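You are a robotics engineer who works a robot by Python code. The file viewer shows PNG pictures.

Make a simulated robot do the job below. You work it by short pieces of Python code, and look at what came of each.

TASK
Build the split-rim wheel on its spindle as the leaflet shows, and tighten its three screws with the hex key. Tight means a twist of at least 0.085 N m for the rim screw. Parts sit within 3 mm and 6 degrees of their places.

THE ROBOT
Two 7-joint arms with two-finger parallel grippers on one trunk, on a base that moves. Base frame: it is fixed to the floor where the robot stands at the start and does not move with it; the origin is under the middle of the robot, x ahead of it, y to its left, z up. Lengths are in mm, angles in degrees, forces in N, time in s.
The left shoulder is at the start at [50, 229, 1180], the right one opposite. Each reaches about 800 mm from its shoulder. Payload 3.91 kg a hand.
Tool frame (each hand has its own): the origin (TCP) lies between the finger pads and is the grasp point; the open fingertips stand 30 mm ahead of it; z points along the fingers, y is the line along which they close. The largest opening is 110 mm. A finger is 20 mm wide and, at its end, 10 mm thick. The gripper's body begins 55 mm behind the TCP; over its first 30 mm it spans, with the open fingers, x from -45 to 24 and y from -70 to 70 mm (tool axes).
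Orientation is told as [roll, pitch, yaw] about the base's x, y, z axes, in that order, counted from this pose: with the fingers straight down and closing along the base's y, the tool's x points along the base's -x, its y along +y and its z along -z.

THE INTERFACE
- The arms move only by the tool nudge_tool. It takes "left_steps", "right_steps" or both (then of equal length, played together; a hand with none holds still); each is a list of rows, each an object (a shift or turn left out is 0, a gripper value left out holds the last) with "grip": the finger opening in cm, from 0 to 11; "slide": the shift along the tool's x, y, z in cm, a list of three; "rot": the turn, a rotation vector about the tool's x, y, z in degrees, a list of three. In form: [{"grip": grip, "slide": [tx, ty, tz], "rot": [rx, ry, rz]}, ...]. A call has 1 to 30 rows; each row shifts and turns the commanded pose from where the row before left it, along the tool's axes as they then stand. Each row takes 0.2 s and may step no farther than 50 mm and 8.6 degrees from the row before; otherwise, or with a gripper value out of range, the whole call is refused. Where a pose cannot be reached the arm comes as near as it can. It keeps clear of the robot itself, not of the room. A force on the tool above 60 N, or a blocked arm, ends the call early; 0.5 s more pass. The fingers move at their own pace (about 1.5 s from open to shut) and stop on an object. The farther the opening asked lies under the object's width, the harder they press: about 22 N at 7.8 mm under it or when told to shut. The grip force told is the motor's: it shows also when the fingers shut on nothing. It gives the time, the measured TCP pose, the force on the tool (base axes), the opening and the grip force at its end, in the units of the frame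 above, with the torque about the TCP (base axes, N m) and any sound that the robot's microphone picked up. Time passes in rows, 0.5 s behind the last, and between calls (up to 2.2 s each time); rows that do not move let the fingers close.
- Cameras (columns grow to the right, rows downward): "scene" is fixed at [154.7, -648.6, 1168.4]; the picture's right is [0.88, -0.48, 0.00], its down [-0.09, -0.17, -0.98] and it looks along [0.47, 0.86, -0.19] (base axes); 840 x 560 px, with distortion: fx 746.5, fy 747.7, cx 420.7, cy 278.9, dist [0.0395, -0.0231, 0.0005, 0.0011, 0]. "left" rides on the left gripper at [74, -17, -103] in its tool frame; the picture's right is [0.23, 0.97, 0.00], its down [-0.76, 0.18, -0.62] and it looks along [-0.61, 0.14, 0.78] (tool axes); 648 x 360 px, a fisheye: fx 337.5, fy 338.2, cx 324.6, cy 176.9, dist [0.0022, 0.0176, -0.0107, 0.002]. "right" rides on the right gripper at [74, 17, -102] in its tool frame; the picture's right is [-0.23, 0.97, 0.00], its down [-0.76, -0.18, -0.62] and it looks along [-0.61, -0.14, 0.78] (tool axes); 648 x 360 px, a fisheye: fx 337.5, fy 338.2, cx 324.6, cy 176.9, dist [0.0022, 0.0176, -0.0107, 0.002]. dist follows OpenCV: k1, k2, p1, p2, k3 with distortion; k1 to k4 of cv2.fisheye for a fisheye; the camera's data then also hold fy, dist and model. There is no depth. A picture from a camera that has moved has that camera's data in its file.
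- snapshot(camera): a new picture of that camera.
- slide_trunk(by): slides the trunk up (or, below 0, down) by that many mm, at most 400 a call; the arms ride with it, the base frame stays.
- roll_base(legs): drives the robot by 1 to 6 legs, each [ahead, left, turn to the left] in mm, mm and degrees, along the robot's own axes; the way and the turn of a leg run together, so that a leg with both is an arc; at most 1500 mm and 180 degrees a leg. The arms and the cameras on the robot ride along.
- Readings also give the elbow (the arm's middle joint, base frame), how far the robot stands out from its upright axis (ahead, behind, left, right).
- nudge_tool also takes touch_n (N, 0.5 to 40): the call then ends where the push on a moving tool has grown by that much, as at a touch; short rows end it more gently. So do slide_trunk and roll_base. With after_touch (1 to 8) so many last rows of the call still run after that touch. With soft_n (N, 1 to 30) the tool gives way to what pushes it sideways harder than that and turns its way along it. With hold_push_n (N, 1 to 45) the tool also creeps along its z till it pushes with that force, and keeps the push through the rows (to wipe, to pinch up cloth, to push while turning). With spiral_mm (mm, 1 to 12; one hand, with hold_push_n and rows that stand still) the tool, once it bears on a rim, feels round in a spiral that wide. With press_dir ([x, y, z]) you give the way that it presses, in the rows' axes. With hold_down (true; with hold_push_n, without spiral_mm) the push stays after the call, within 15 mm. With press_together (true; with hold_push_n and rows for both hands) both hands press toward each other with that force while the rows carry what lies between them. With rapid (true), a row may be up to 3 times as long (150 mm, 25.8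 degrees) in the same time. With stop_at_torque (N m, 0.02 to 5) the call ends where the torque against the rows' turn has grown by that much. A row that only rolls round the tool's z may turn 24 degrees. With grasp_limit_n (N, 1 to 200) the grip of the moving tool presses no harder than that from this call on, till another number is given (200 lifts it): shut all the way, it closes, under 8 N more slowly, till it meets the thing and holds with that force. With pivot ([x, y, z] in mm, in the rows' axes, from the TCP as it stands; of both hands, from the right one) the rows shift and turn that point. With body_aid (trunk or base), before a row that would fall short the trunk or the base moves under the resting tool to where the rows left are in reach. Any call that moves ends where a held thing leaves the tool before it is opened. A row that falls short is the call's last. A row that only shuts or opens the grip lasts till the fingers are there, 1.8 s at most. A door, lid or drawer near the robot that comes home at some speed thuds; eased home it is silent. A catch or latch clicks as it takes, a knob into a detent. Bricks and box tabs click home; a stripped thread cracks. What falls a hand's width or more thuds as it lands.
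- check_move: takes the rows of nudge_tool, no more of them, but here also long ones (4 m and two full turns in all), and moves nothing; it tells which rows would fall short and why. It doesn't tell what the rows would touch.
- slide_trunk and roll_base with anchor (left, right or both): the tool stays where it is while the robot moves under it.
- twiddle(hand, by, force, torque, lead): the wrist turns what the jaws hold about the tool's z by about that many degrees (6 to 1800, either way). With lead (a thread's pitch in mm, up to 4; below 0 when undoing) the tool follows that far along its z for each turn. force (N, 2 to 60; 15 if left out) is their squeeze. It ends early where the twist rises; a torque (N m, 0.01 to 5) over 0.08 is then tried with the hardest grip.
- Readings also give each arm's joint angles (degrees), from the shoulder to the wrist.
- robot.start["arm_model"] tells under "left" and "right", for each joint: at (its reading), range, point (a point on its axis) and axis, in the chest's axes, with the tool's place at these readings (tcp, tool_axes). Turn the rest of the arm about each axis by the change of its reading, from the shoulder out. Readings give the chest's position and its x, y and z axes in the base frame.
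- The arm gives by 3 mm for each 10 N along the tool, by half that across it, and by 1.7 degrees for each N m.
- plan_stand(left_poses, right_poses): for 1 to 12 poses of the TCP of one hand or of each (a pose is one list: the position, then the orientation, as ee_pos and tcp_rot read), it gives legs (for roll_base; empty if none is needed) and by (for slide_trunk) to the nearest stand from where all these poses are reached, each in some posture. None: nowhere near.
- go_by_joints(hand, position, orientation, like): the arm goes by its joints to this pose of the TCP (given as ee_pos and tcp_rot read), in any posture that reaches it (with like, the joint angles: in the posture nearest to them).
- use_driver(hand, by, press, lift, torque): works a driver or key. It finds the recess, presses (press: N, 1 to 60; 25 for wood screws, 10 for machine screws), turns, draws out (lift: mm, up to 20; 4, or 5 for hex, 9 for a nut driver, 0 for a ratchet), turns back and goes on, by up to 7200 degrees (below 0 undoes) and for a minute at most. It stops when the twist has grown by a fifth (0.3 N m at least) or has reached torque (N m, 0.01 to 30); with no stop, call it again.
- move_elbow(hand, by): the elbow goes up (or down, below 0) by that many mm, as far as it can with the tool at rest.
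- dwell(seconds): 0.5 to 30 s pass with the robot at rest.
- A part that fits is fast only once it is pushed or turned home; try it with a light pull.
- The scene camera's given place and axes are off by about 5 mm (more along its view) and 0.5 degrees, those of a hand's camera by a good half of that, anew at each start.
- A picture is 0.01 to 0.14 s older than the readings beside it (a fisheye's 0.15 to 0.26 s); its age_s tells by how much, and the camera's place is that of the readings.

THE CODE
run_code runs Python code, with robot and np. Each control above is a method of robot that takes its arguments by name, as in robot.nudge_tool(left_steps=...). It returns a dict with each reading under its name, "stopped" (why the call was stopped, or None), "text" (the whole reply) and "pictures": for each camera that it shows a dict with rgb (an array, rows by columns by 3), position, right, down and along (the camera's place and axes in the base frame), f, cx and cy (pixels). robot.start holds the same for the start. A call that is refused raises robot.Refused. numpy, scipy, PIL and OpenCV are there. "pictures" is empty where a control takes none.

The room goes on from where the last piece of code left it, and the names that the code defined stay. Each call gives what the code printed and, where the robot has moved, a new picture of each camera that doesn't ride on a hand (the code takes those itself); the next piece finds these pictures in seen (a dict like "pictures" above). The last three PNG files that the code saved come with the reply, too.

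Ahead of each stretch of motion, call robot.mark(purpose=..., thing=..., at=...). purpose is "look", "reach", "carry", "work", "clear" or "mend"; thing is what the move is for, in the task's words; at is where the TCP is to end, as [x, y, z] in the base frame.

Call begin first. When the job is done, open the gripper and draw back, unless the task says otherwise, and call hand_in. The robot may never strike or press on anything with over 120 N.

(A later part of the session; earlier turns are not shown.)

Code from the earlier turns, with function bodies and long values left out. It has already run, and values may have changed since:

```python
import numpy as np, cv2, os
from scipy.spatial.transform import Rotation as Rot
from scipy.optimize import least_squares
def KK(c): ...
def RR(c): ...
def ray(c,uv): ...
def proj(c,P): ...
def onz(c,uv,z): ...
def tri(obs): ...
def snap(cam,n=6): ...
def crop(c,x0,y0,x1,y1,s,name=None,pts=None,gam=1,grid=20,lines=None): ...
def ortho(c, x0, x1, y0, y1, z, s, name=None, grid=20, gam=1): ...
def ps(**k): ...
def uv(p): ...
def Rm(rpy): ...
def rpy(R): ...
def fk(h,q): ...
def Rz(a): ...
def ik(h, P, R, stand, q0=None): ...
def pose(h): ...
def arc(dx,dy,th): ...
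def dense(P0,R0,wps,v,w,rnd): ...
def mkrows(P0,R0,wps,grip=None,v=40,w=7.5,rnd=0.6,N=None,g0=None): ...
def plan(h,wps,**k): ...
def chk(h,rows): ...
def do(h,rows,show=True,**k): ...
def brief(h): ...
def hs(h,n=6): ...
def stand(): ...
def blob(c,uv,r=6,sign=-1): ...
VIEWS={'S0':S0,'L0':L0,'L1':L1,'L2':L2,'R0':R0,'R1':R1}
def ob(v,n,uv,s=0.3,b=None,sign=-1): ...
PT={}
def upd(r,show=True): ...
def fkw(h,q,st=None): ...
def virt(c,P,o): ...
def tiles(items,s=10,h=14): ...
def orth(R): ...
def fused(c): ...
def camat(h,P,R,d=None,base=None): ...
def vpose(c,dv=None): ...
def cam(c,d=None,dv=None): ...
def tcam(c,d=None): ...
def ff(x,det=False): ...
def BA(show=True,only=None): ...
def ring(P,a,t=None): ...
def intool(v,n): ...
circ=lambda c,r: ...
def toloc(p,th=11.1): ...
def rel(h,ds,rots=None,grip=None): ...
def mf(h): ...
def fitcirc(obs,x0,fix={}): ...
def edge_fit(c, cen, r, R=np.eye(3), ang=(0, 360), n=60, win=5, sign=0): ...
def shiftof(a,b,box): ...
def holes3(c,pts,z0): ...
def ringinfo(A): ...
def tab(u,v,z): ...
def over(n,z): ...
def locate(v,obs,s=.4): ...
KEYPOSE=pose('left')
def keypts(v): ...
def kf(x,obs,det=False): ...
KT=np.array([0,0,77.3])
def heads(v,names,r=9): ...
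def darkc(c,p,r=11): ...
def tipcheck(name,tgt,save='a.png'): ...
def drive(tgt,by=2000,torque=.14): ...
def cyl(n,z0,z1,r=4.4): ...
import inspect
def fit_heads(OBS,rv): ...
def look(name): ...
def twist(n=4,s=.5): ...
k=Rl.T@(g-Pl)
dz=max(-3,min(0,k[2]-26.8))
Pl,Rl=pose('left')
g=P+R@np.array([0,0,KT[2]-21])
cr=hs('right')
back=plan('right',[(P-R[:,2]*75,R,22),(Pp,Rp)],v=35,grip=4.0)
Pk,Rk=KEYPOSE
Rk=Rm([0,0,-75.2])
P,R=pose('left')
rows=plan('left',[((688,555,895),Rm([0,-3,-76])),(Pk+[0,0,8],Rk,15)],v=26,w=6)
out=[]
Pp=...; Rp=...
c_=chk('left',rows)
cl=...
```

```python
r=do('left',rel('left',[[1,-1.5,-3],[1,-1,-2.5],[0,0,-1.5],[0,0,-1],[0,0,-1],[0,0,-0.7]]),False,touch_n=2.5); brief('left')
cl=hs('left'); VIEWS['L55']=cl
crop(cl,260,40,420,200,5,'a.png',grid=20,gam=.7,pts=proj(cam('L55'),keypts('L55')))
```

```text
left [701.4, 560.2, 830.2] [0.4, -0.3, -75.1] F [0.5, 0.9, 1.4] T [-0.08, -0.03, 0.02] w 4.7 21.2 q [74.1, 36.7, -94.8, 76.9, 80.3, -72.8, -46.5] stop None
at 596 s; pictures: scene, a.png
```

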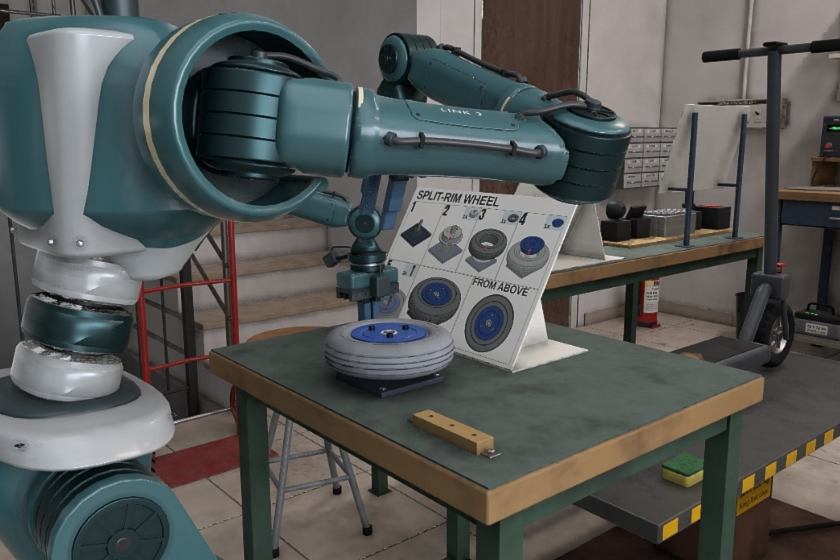

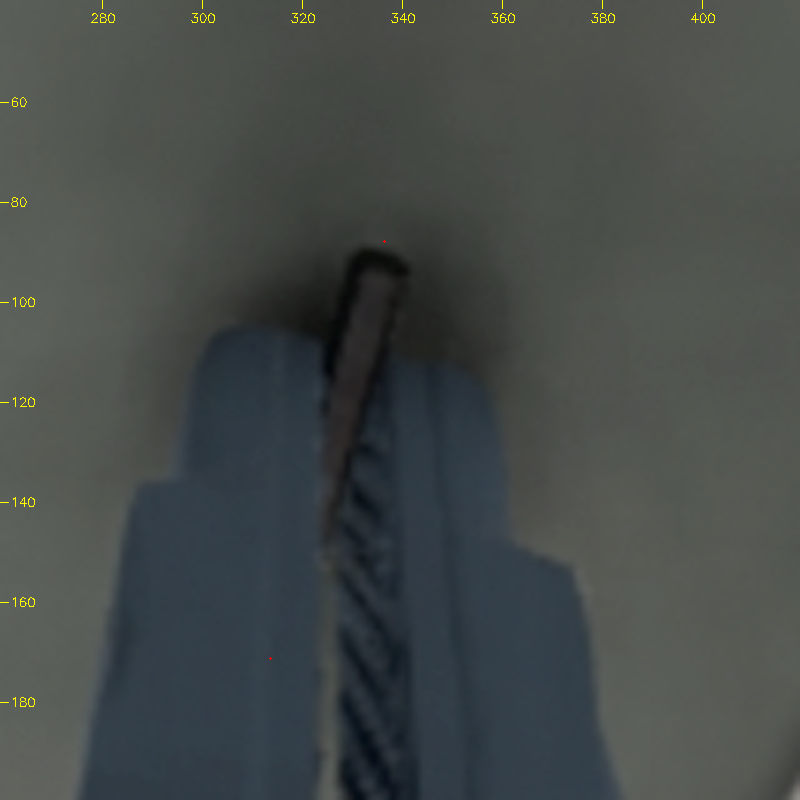

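```python
P,R=pose('left')
rows=[{'grip':2.0}]+plan('left',[(P+[-3,0,45],R,20),((630,540,1020),R)],v=38,grip=4.0)
c_=chk('left',rows)
robot.mark(purpose='clear',thing='hex key',at=[630,540,1020])
if 'every row is in reach' in c_['text']:
    r=do('left',rows,False); brief('left'); print([l for l in r['text'].split('\n') if 'sound' in l])
    cl=hs('left'); VIEWS['L56']=cl
    crop(cl,0,0,648,360,2,'a.png',grid=40,gam=.7,pts=proj(cam('L56'),[(693.3,581.1,802),(716.4,492.4,802),(748.6,500.7,802)]))
    cr=hs('right'); VIEWS['R56']=cr
    crop(cr,0,0,648,360,2,'b.png',grid=40,gam=.8)
    c=snap('scene',8); VIEWS['S56']=c
    crop(c,310,180,580,410,4,'c.png',grid=20,gam=.8)
```

```text
10 rows: every row is in reach
left [630.8, 538.9, 1018.5] [0.2, 0.0, -75.0] F [-0.6, -0.5, 0.0] T [0.03, 0.02, -0.03] w 40.6 0.1 q [92.8, 49.3, -88.5, 104.8, 92.5, -92.9, -33.1] stop None
[]
at 599 s; pictures: scene, a.png, b.png, c.png
```

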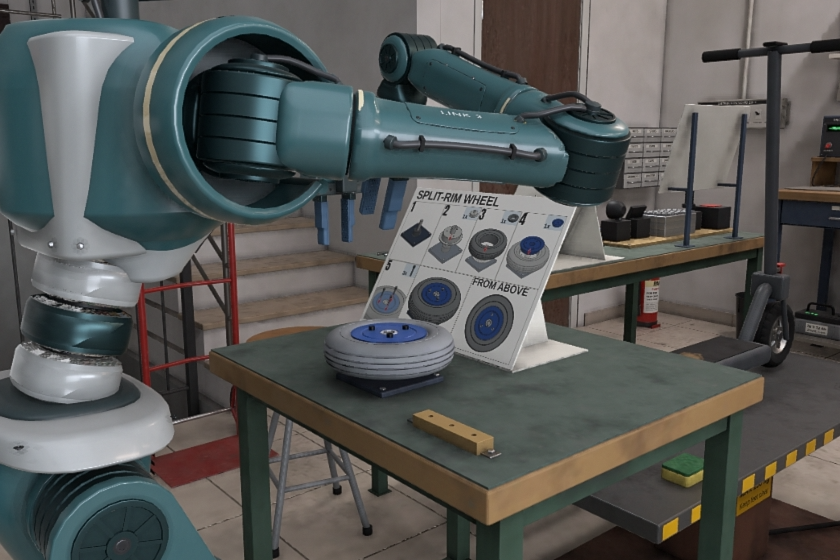

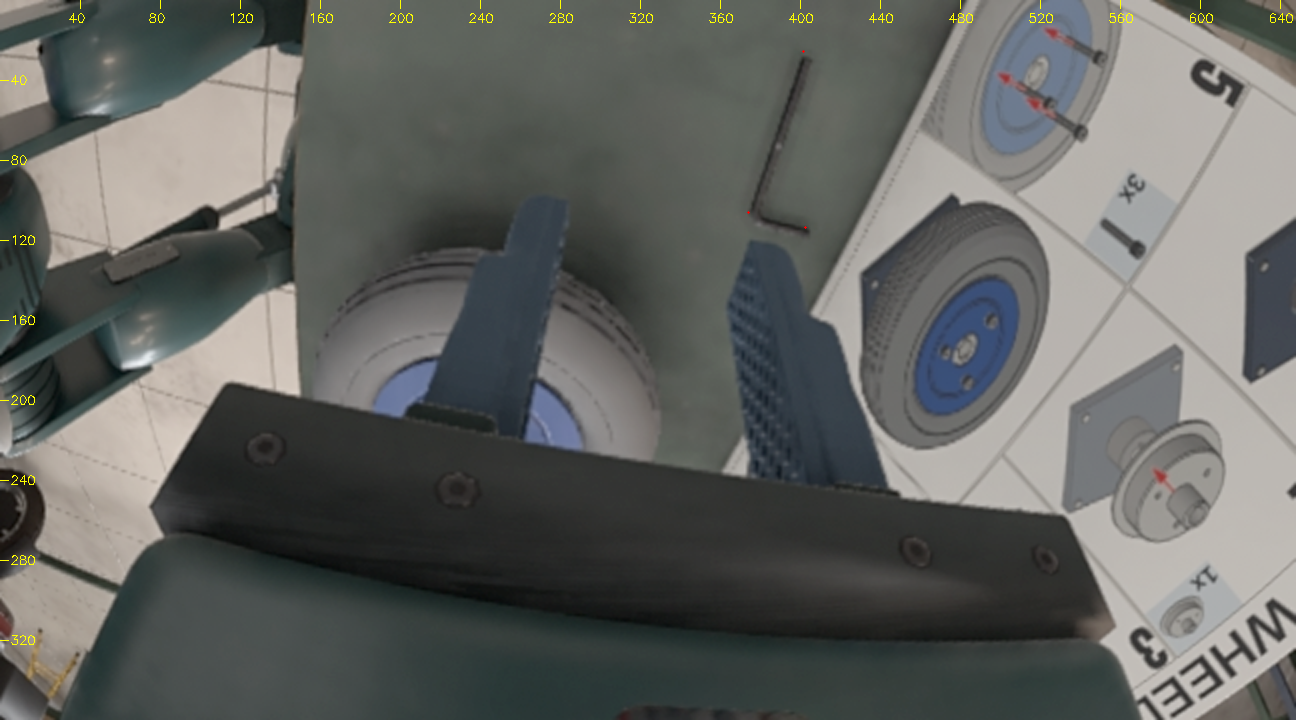

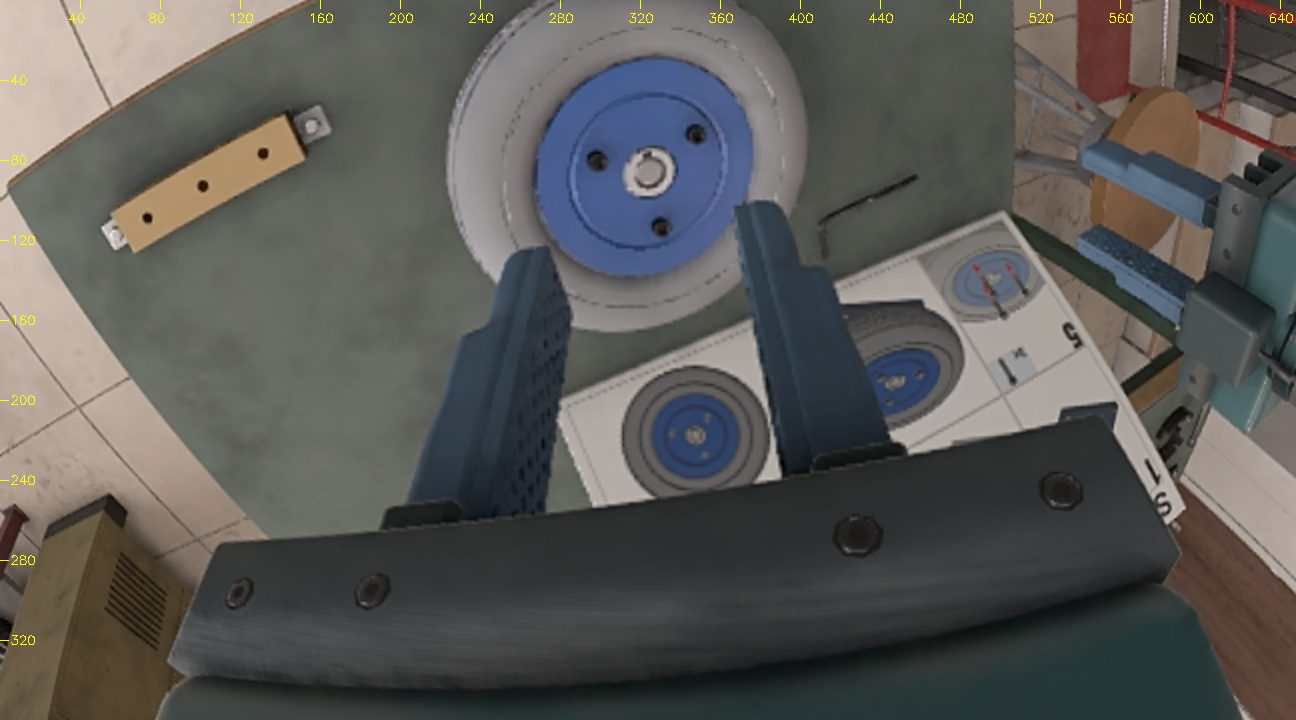

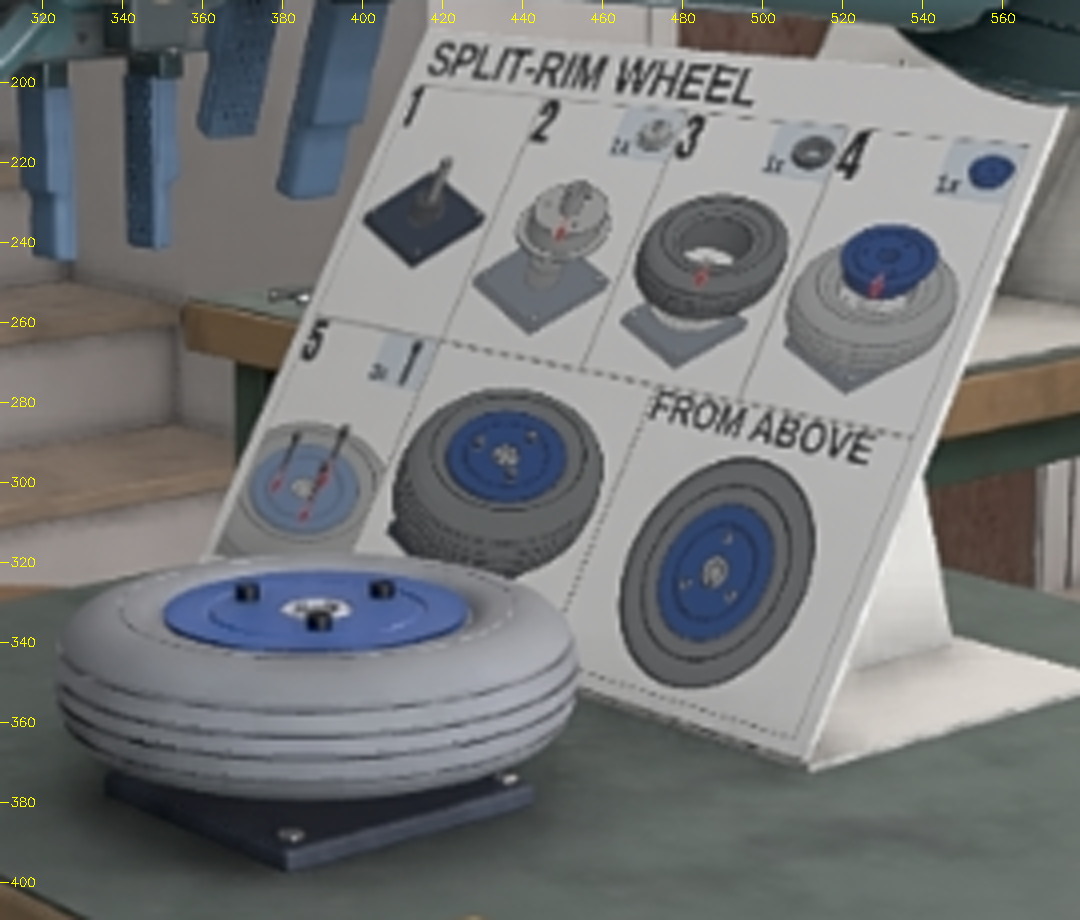

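```python
c=VIEWS['R56']; cm=cam('R56')
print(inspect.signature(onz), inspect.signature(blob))
uv={}
for n in('TF','TL','TR'):
    p=proj(cm,[PT[n]-[0,0,2.5]])[0]; uv[n]=blob(c,p,9); print(n,p.round(1),np.round(uv[n],1))
W=np.array([onz(cm,uv[n],878.5) for n in uv]).reshape(3,3); ce=W.mean(0); print(W.round(1),ce.round(1))
print('angles',[round((np.degrees(np.arctan2(*(w-ce)[1::-1]))-a+180)%360-180,1) for w,a in zip(W,(0,120,240))],'bench 11.1')
crop(c,260,20,390,150,7,'a.png',grid=20,gam=.8)
crop(VIEWS['S56'],345,312,435,350,12,'b.png',grid=10,gam=.7,pts=proj(cam('S56'),[PT[n] for n in('TF','TL','TR')]))
```

```text
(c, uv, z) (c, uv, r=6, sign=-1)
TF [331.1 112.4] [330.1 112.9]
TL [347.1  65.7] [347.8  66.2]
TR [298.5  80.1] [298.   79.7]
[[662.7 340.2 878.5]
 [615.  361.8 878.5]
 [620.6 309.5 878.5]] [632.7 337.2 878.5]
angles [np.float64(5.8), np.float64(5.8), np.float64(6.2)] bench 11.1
at 599 s; pictures: a.png, b.png
```

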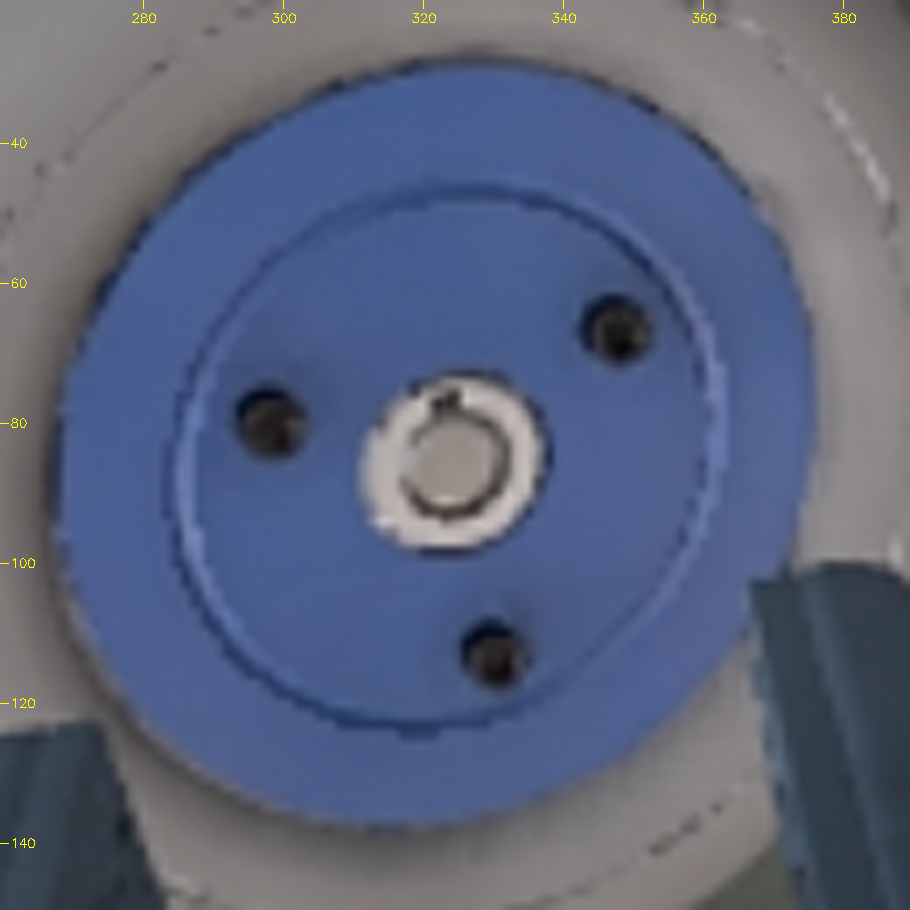

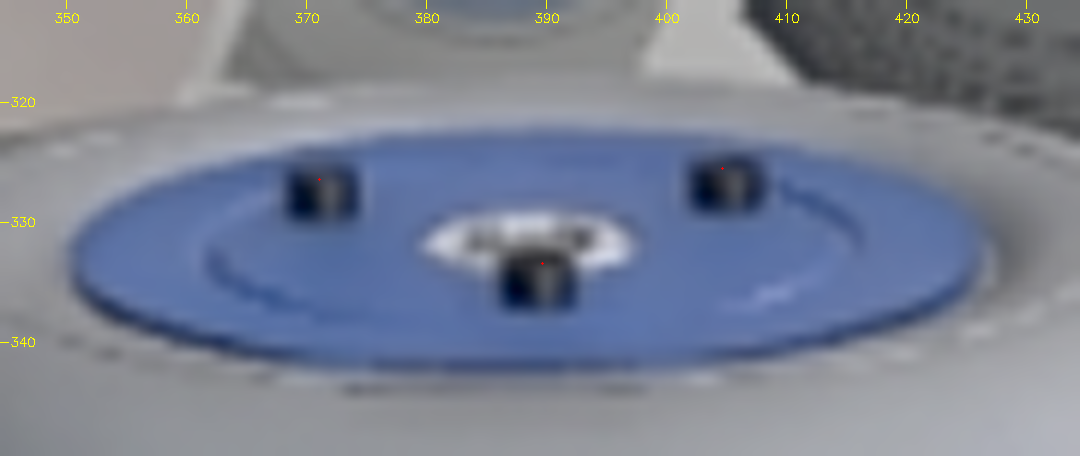

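```python
c=VIEWS['R56']
obs={}
for n in('s1','s2','s3','f1','f2','f3'):
    print(n,proj(cam(c),[PT[n]])[0].round(1))
for n in('f1','f2','f3'):
    p=proj(cam(c),[PT[n]])[0]; obs[n]=blob(c,p,6); print(n,np.round(obs[n],1))
H=np.array([onz(cam(c),obs[n],PT[n][2]) for n in obs]).reshape(3,3); print(H.round(1))
d=H[0]-H[2]; d0=PT['f1']-PT['f3']; print('holder dir seen',np.degrees(np.arctan2(d[1],d[0]))-90,'known',np.degrees(np.arctan2(d0[1],d0[0]))-90)
# blue rim circle from the same view
g=c['rgb'].astype(int); m=((g[...,2]-g[...,0])>45).astype(np.uint8); m[140:]=0; m[:,:255]=0; m[:,385:]=0
cs=max(cv2.findContours(m,cv2.RETR_EXTERNAL,cv2.CHAIN_APPROX_NONE)[0],key=len)[:,0]
cs=cs[~((cs[:,0]>362)&(cs[:,1]>96))]
Q=np.array([onz(cam(c),p,875) for p in cs.astype(float)]).reshape(-1,3)
f=least_squares(lambda x:np.hypot(Q[:,0]-x[0],Q[:,1]-x[1])-x[2],[633,337,56],loss='soft_l1'); print('blue circle',f.x.round(1))
for p in[(285,90),(362,80),(328,46),(320,123)]: q=np.ravel(onz(cam(c),p,875.5)); print('ring r',np.hypot(*(q[:2]-f.x[:2])).round(1))
# scene and left-camera check of the turn
for v,ob_ in(('S56',{'TL':(371.3,326.4),'TR':(389.3,333.4),'TF':(405.0,325.6)}),):
    for a in(-3,-4,-5,-6,-7):
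        pts=[np.r_[PT['sp'][:2]+30*np.array([np.cos(np.radians(11.1+a+k)),np.sin(np.radians(11.1+a+k))]),880.9] for k in(120,240,0)]
        print(a,proj(cam(v),pts)[:,0].round(2))
cs_=VIEWS['S56']
for n,p in(('TL',(371.3,327.6)),('TR',(389.3,335.2)),('TF',(405,326.9))): print(n,np.round(blob(cs_,p,5),2))
```

```text
s1 [127.9  81.2]
s2 [97.  98.1]
s3 [ 68.3 114.8]
f1 [131.3  76. ]
f2 [101.2  92.2]
f3 [ 73.5 108.3]
f1 [131.1  76.3]
f2 [101.   92.5]
f3 [ 73.2 108.6]
[[595.7 141.1 814.7]
 [603.5 102.  814.7]
 [611.4  62.6 814.7]]
holder dir seen 11.260975915845336 known 11.276808865213198
blue circle [632.8 337.1  57.1]
ring r 41.0
ring r 41.5
ring r 41.0
ring r 41.4
-3 [371.1  390.18 404.7 ]
-4 [371.26 389.83 404.9 ]
-5 [371.42 389.48 405.09]
-6 [371.59 389.12 405.27]
-7 [371.76 388.77 405.45]
TL [371.3  327.74]
TR [389.21 335.05]
TF [404.99 326.99]
at 599 s; pictures: none, as the robot has not moved
```

```python
for n,a in(('TF',0),('TL',120),('TR',240)):
    PT[n]=np.r_[np.array([632.8,337.3])+30*np.array([np.cos(np.radians(5.9+a)),np.sin(np.radians(5.9+a))]),880.9]
Rw=Rm([0,0,8])
rows=plan('right',[((630,332,960),Rw),((632.8,337.3,913),Rw,18)],v=32,grip=8.6)
c_=chk('right',rows)
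robot.mark(purpose='mend',thing='split-rim wheel',at=[632.8,337.3,905])
if 'every row is in reach' in c_['text']:
    r=do('right',rows,False); brief('right'); print(r['right_elbow'])
    cr=hs('right'); VIEWS['R57']=cr
    crop(cr,160,20,490,240,3,'a.png',grid=20,gam=.8,pts=proj(cam('R57'),[PT[n] for n in('TF','TL','TR','sp')]))
    c=snap('scene',6); VIEWS['S57']=c
    crop(c,330,280,450,360,8,'b.png',grid=20,gam=.8)
```

```text
10 rows: every row is in reach
right [631.3, 337.6, 912.6] [-0.1, 0.1, 7.9] F [0.1, 0.0, -0.2] T [0.03, 0.01, 0.01] w 85.5 0.1 q [75.1, 11.9, -87.1, 94.4, 75.5, -91.0, 87.7] stop None
[644.7, 37.7, 1101.2]
at 601 s; pictures: scene, a.png, b.png
```

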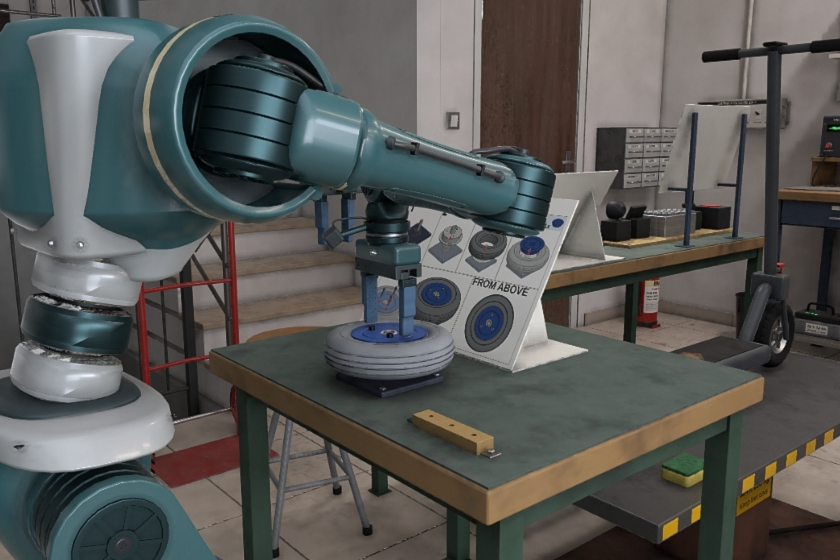

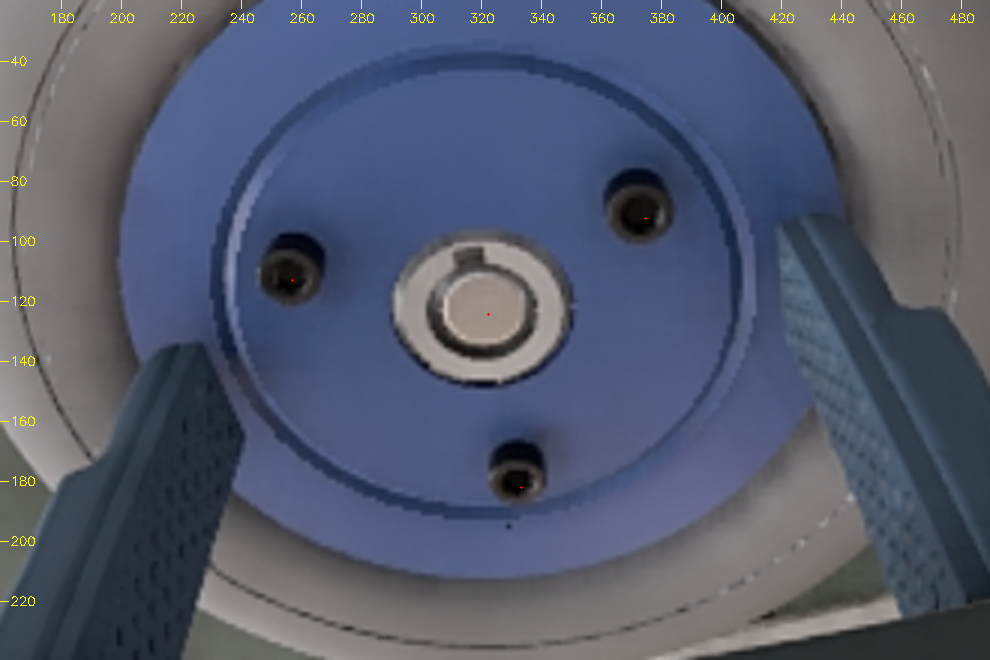

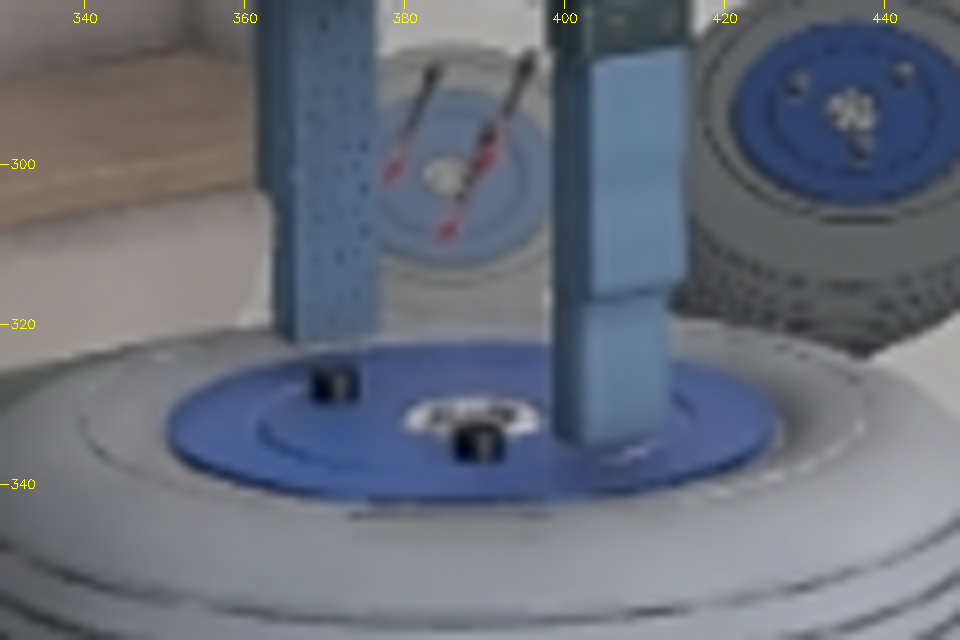

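```python
def wheel_angle(name,rad=15):
    c=VIEWS[name]; cm=cam(name); W=[]
    for n in('TF','TL','TR'):
        p=proj(cm,[PT[n]-[0,0,2.5]])[0]; W.append(np.ravel(onz(cm,blob(c,p,rad),878.5)))
    W=np.array(W); ce=W.mean(0)
    an=[(np.degrees(np.arctan2(*(w-ce)[1::-1]))-a+180)%360-180 for w,a in zip(W,(0,120,240))]
    print('centre',ce.round(1),'angles',np.round(an,1),'mean',round(np.mean(an),1)); return np.mean(an)
wheel_angle('R57',17)
r=do('right',rel('right',[[.5,0,-3],[0,0,-2.5],[0,0,-1.5]]+[[0,0,-0.8]]*6),False,touch_n=5); brief('right')
if r['stopped']:
    r=do('right',[{'rot':[0,0,-1.25]}]*4,False,stop_at_torque=0.3); brief('right')
cr=hs('right'); VIEWS['R58']=cr; wheel_angle('R58',18)
crop(cr,160,20,490,240,3,'a.png',grid=20,gam=.8,pts=proj(cam('R58'),[PT[n] for n in('TF','TL','TR','sp')]))
```

```text
centre [631.1 336.9 878.5] angles [6.  5.7 6.5] mean 6.1
right [632.7, 338.2, 907.3] [-0.1, 0.0, 7.9] F [0.3, -0.8, 0.3] T [0.01, -0.01, -0.01] w 85.4 0.1 q [74.5, 12.0, -87.4, 94.0, 74.9, -90.5, 87.3] stop stopped in row 7 (right hand): the force on the tool changed by as much as was asked; the commanded pose now lies on the row's line, as far along as the tool got
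right [632.5, 338.5, 907.2] [0.0, 0.1, 13.0] F [-0.1, 0.8, 3.4] T [-0.1, -0.01, 0.04] w 85.5 0.0 q [74.7, 12.1, -87.6, 94.1, 75.0, -90.2, 82.3] stop None
centre [632.6 337.9 878.5] angles [7.3 7.4 8.2] mean 7.6
at 604 s; pictures: scene, a.png
```

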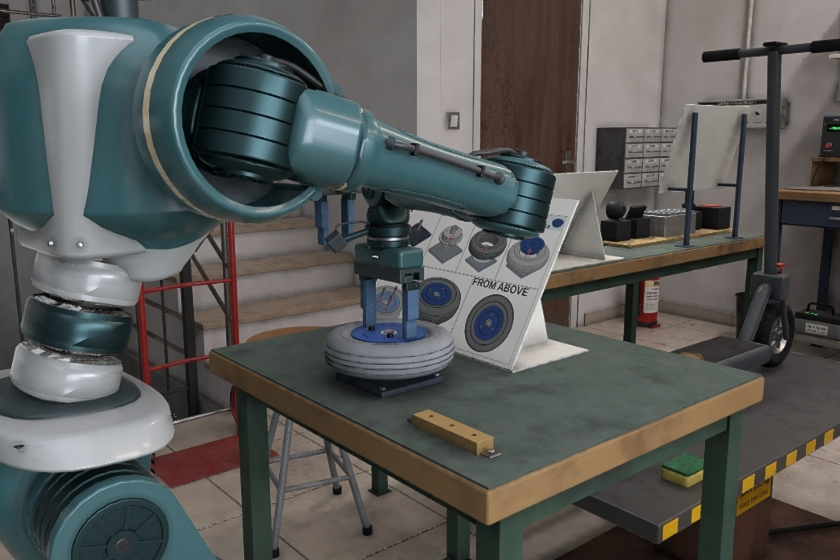

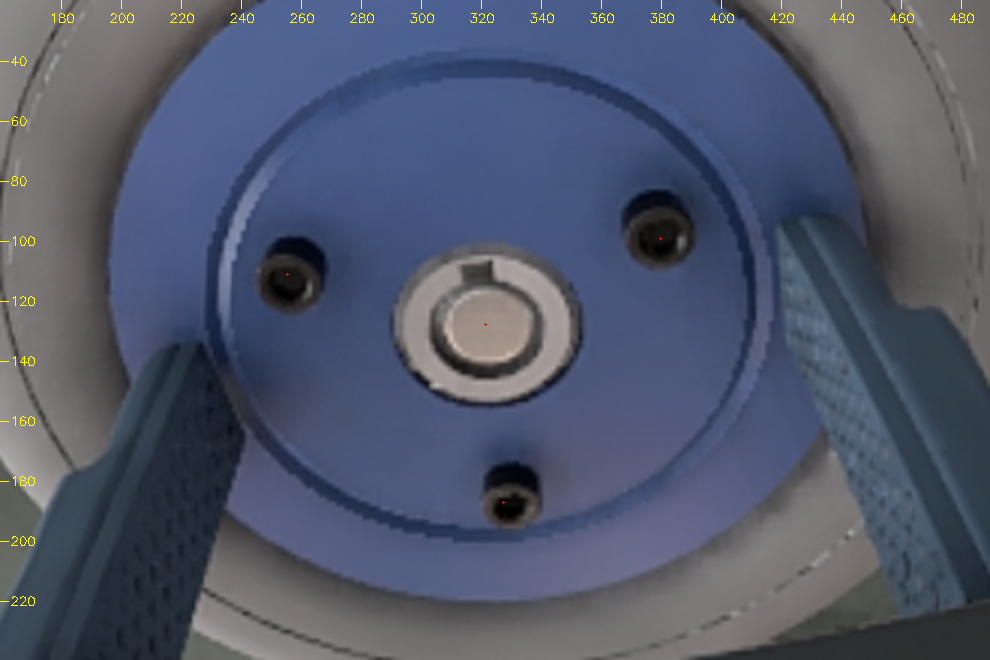

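```python
r=do('right',[{'slide':[0,0,0.1]},{}]+[{'rot':[0,0,-1.2]}]*3,False,stop_at_torque=0.3); brief('right')
cr=hs('right'); VIEWS['R59']=cr; wheel_angle('R59',19)
crop(cr,160,20,490,240,3,'a.png',grid=20,gam=.8,pts=proj(cam('R59'),[PT[n] for n in('TF','TL','TR','sp')]))
```

```text
right [632.2, 338.9, 907.3] [0.0, 0.1, 16.2] F [-0.4, 0.1, 3.8] T [0.01, 0.0, -0.07] w 85.5 0.0 q [74.8, 12.0, -87.8, 94.1, 75.1, -90.1, 79.1] stop None
centre [632.2 337.5 878.5] angles [8.2 8.5 9.2] mean 8.6
at 605 s; pictures: scene, a.png
```

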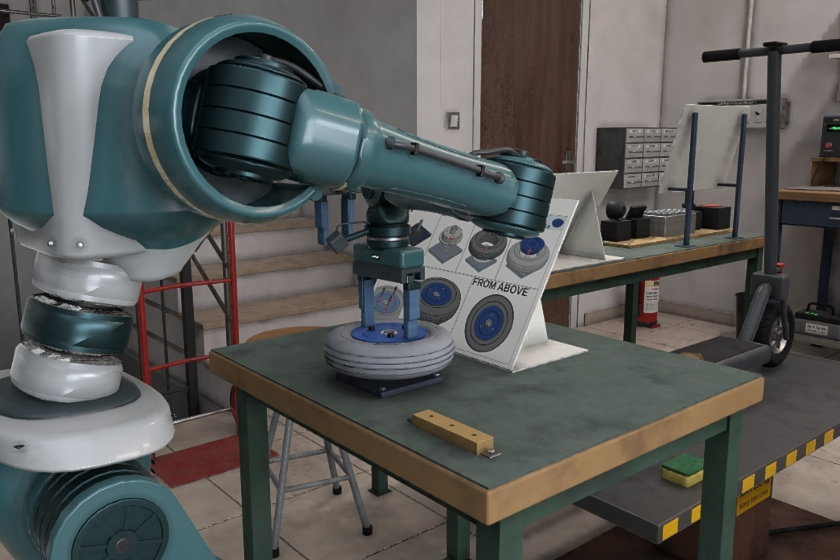

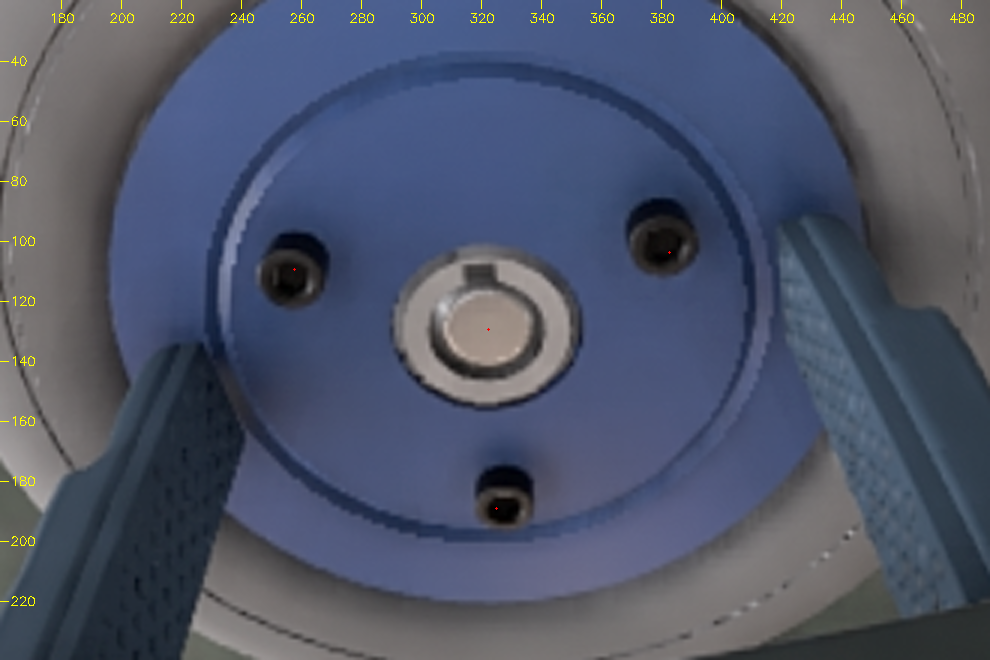

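```python
P,R=pose('right')
rows=plan('right',[(P+[0,0,45],R,18),((585,265,1085),Rm([15,0,12]))],v=38)
c_=chk('right',rows)
robot.mark(purpose='clear',thing='split-rim wheel',at=[585,265,1085])
if 'every row is in reach' in c_['text']:
    r=do('right',rows,False); brief('right'); brief('left'); print([l for l in r['text'].split('\n') if 'sound' in l])
    for n,a in(('TF',0),('TL',120),('TR',240)):
        PT[n]=np.r_[np.array([632.8,337.3])+30*np.array([np.cos(np.radians(8.6+a)),np.sin(np.radians(8.6+a))]),880.9]
    cr=hs('right'); VIEWS['R60']=cr; wheel_angle('R60',9)
    crop(cr,0,0,648,360,2,'a.png',grid=40,gam=.8)
    c=snap('scene',8); VIEWS['S60']=c
    crop(c,315,305,465,400,7,'b.png',grid=20,gam=.8,pts=proj(cam('S60'),[PT[n] for n in('TF','TL','TR')]))
```

```text
10 rows: every row is in reach
right [585.7, 265.7, 1082.4] [15.0, -0.2, 12.7] F [-0.7, 0.4, -0.6] T [0.0, -0.01, 0.01] w 85.5 0.1 q [83.1, 30.5, -66.4, 120.8, 94.9, -95.3, 90.9] stop None
left [631.2, 539.1, 1018.5] [0.1, 0.0, -75.0] F [0.9, -0.1, 0.2] T [0.01, 0.0, -0.02] w 40.6 0.0 q [92.4, 49.3, -88.7, 104.7, 92.2, -92.6, -33.1] stop None
[]
centre [632.1 338.5 878.5] angles [7.9 8.3 8.3] mean 8.1
at 608 s; pictures: scene, a.png, b.png
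```

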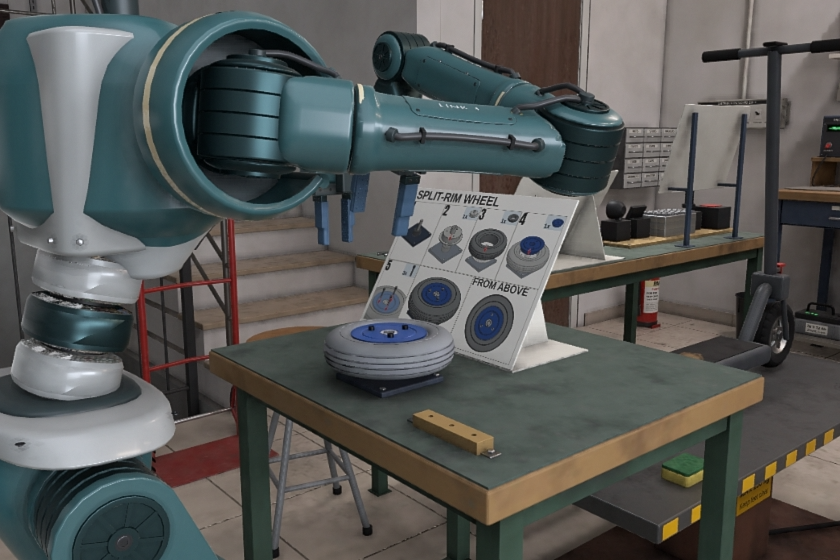

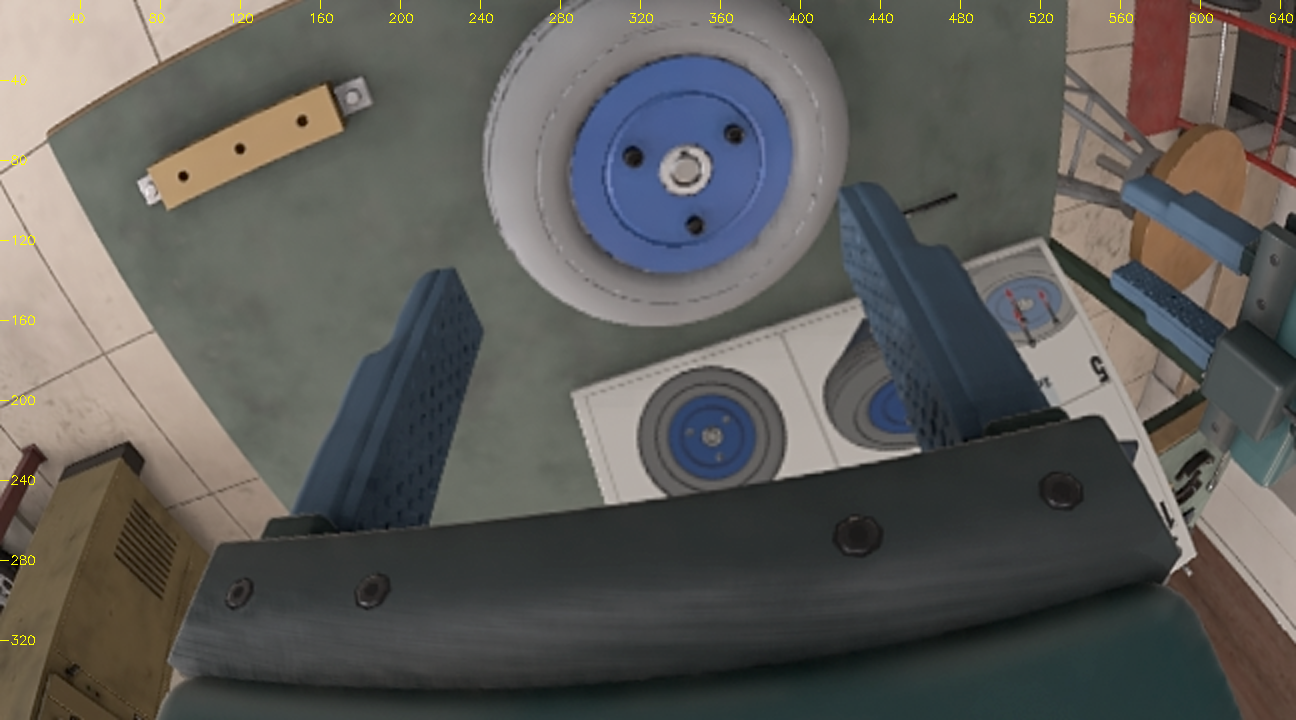

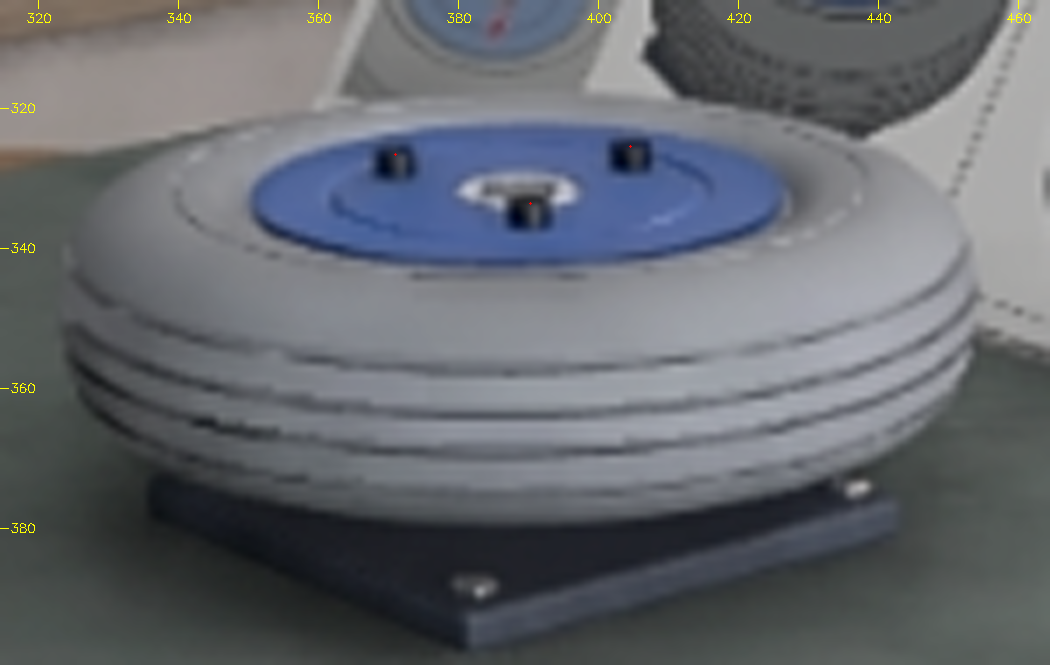

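Request:
hand_in()

```text
Handed in.
```

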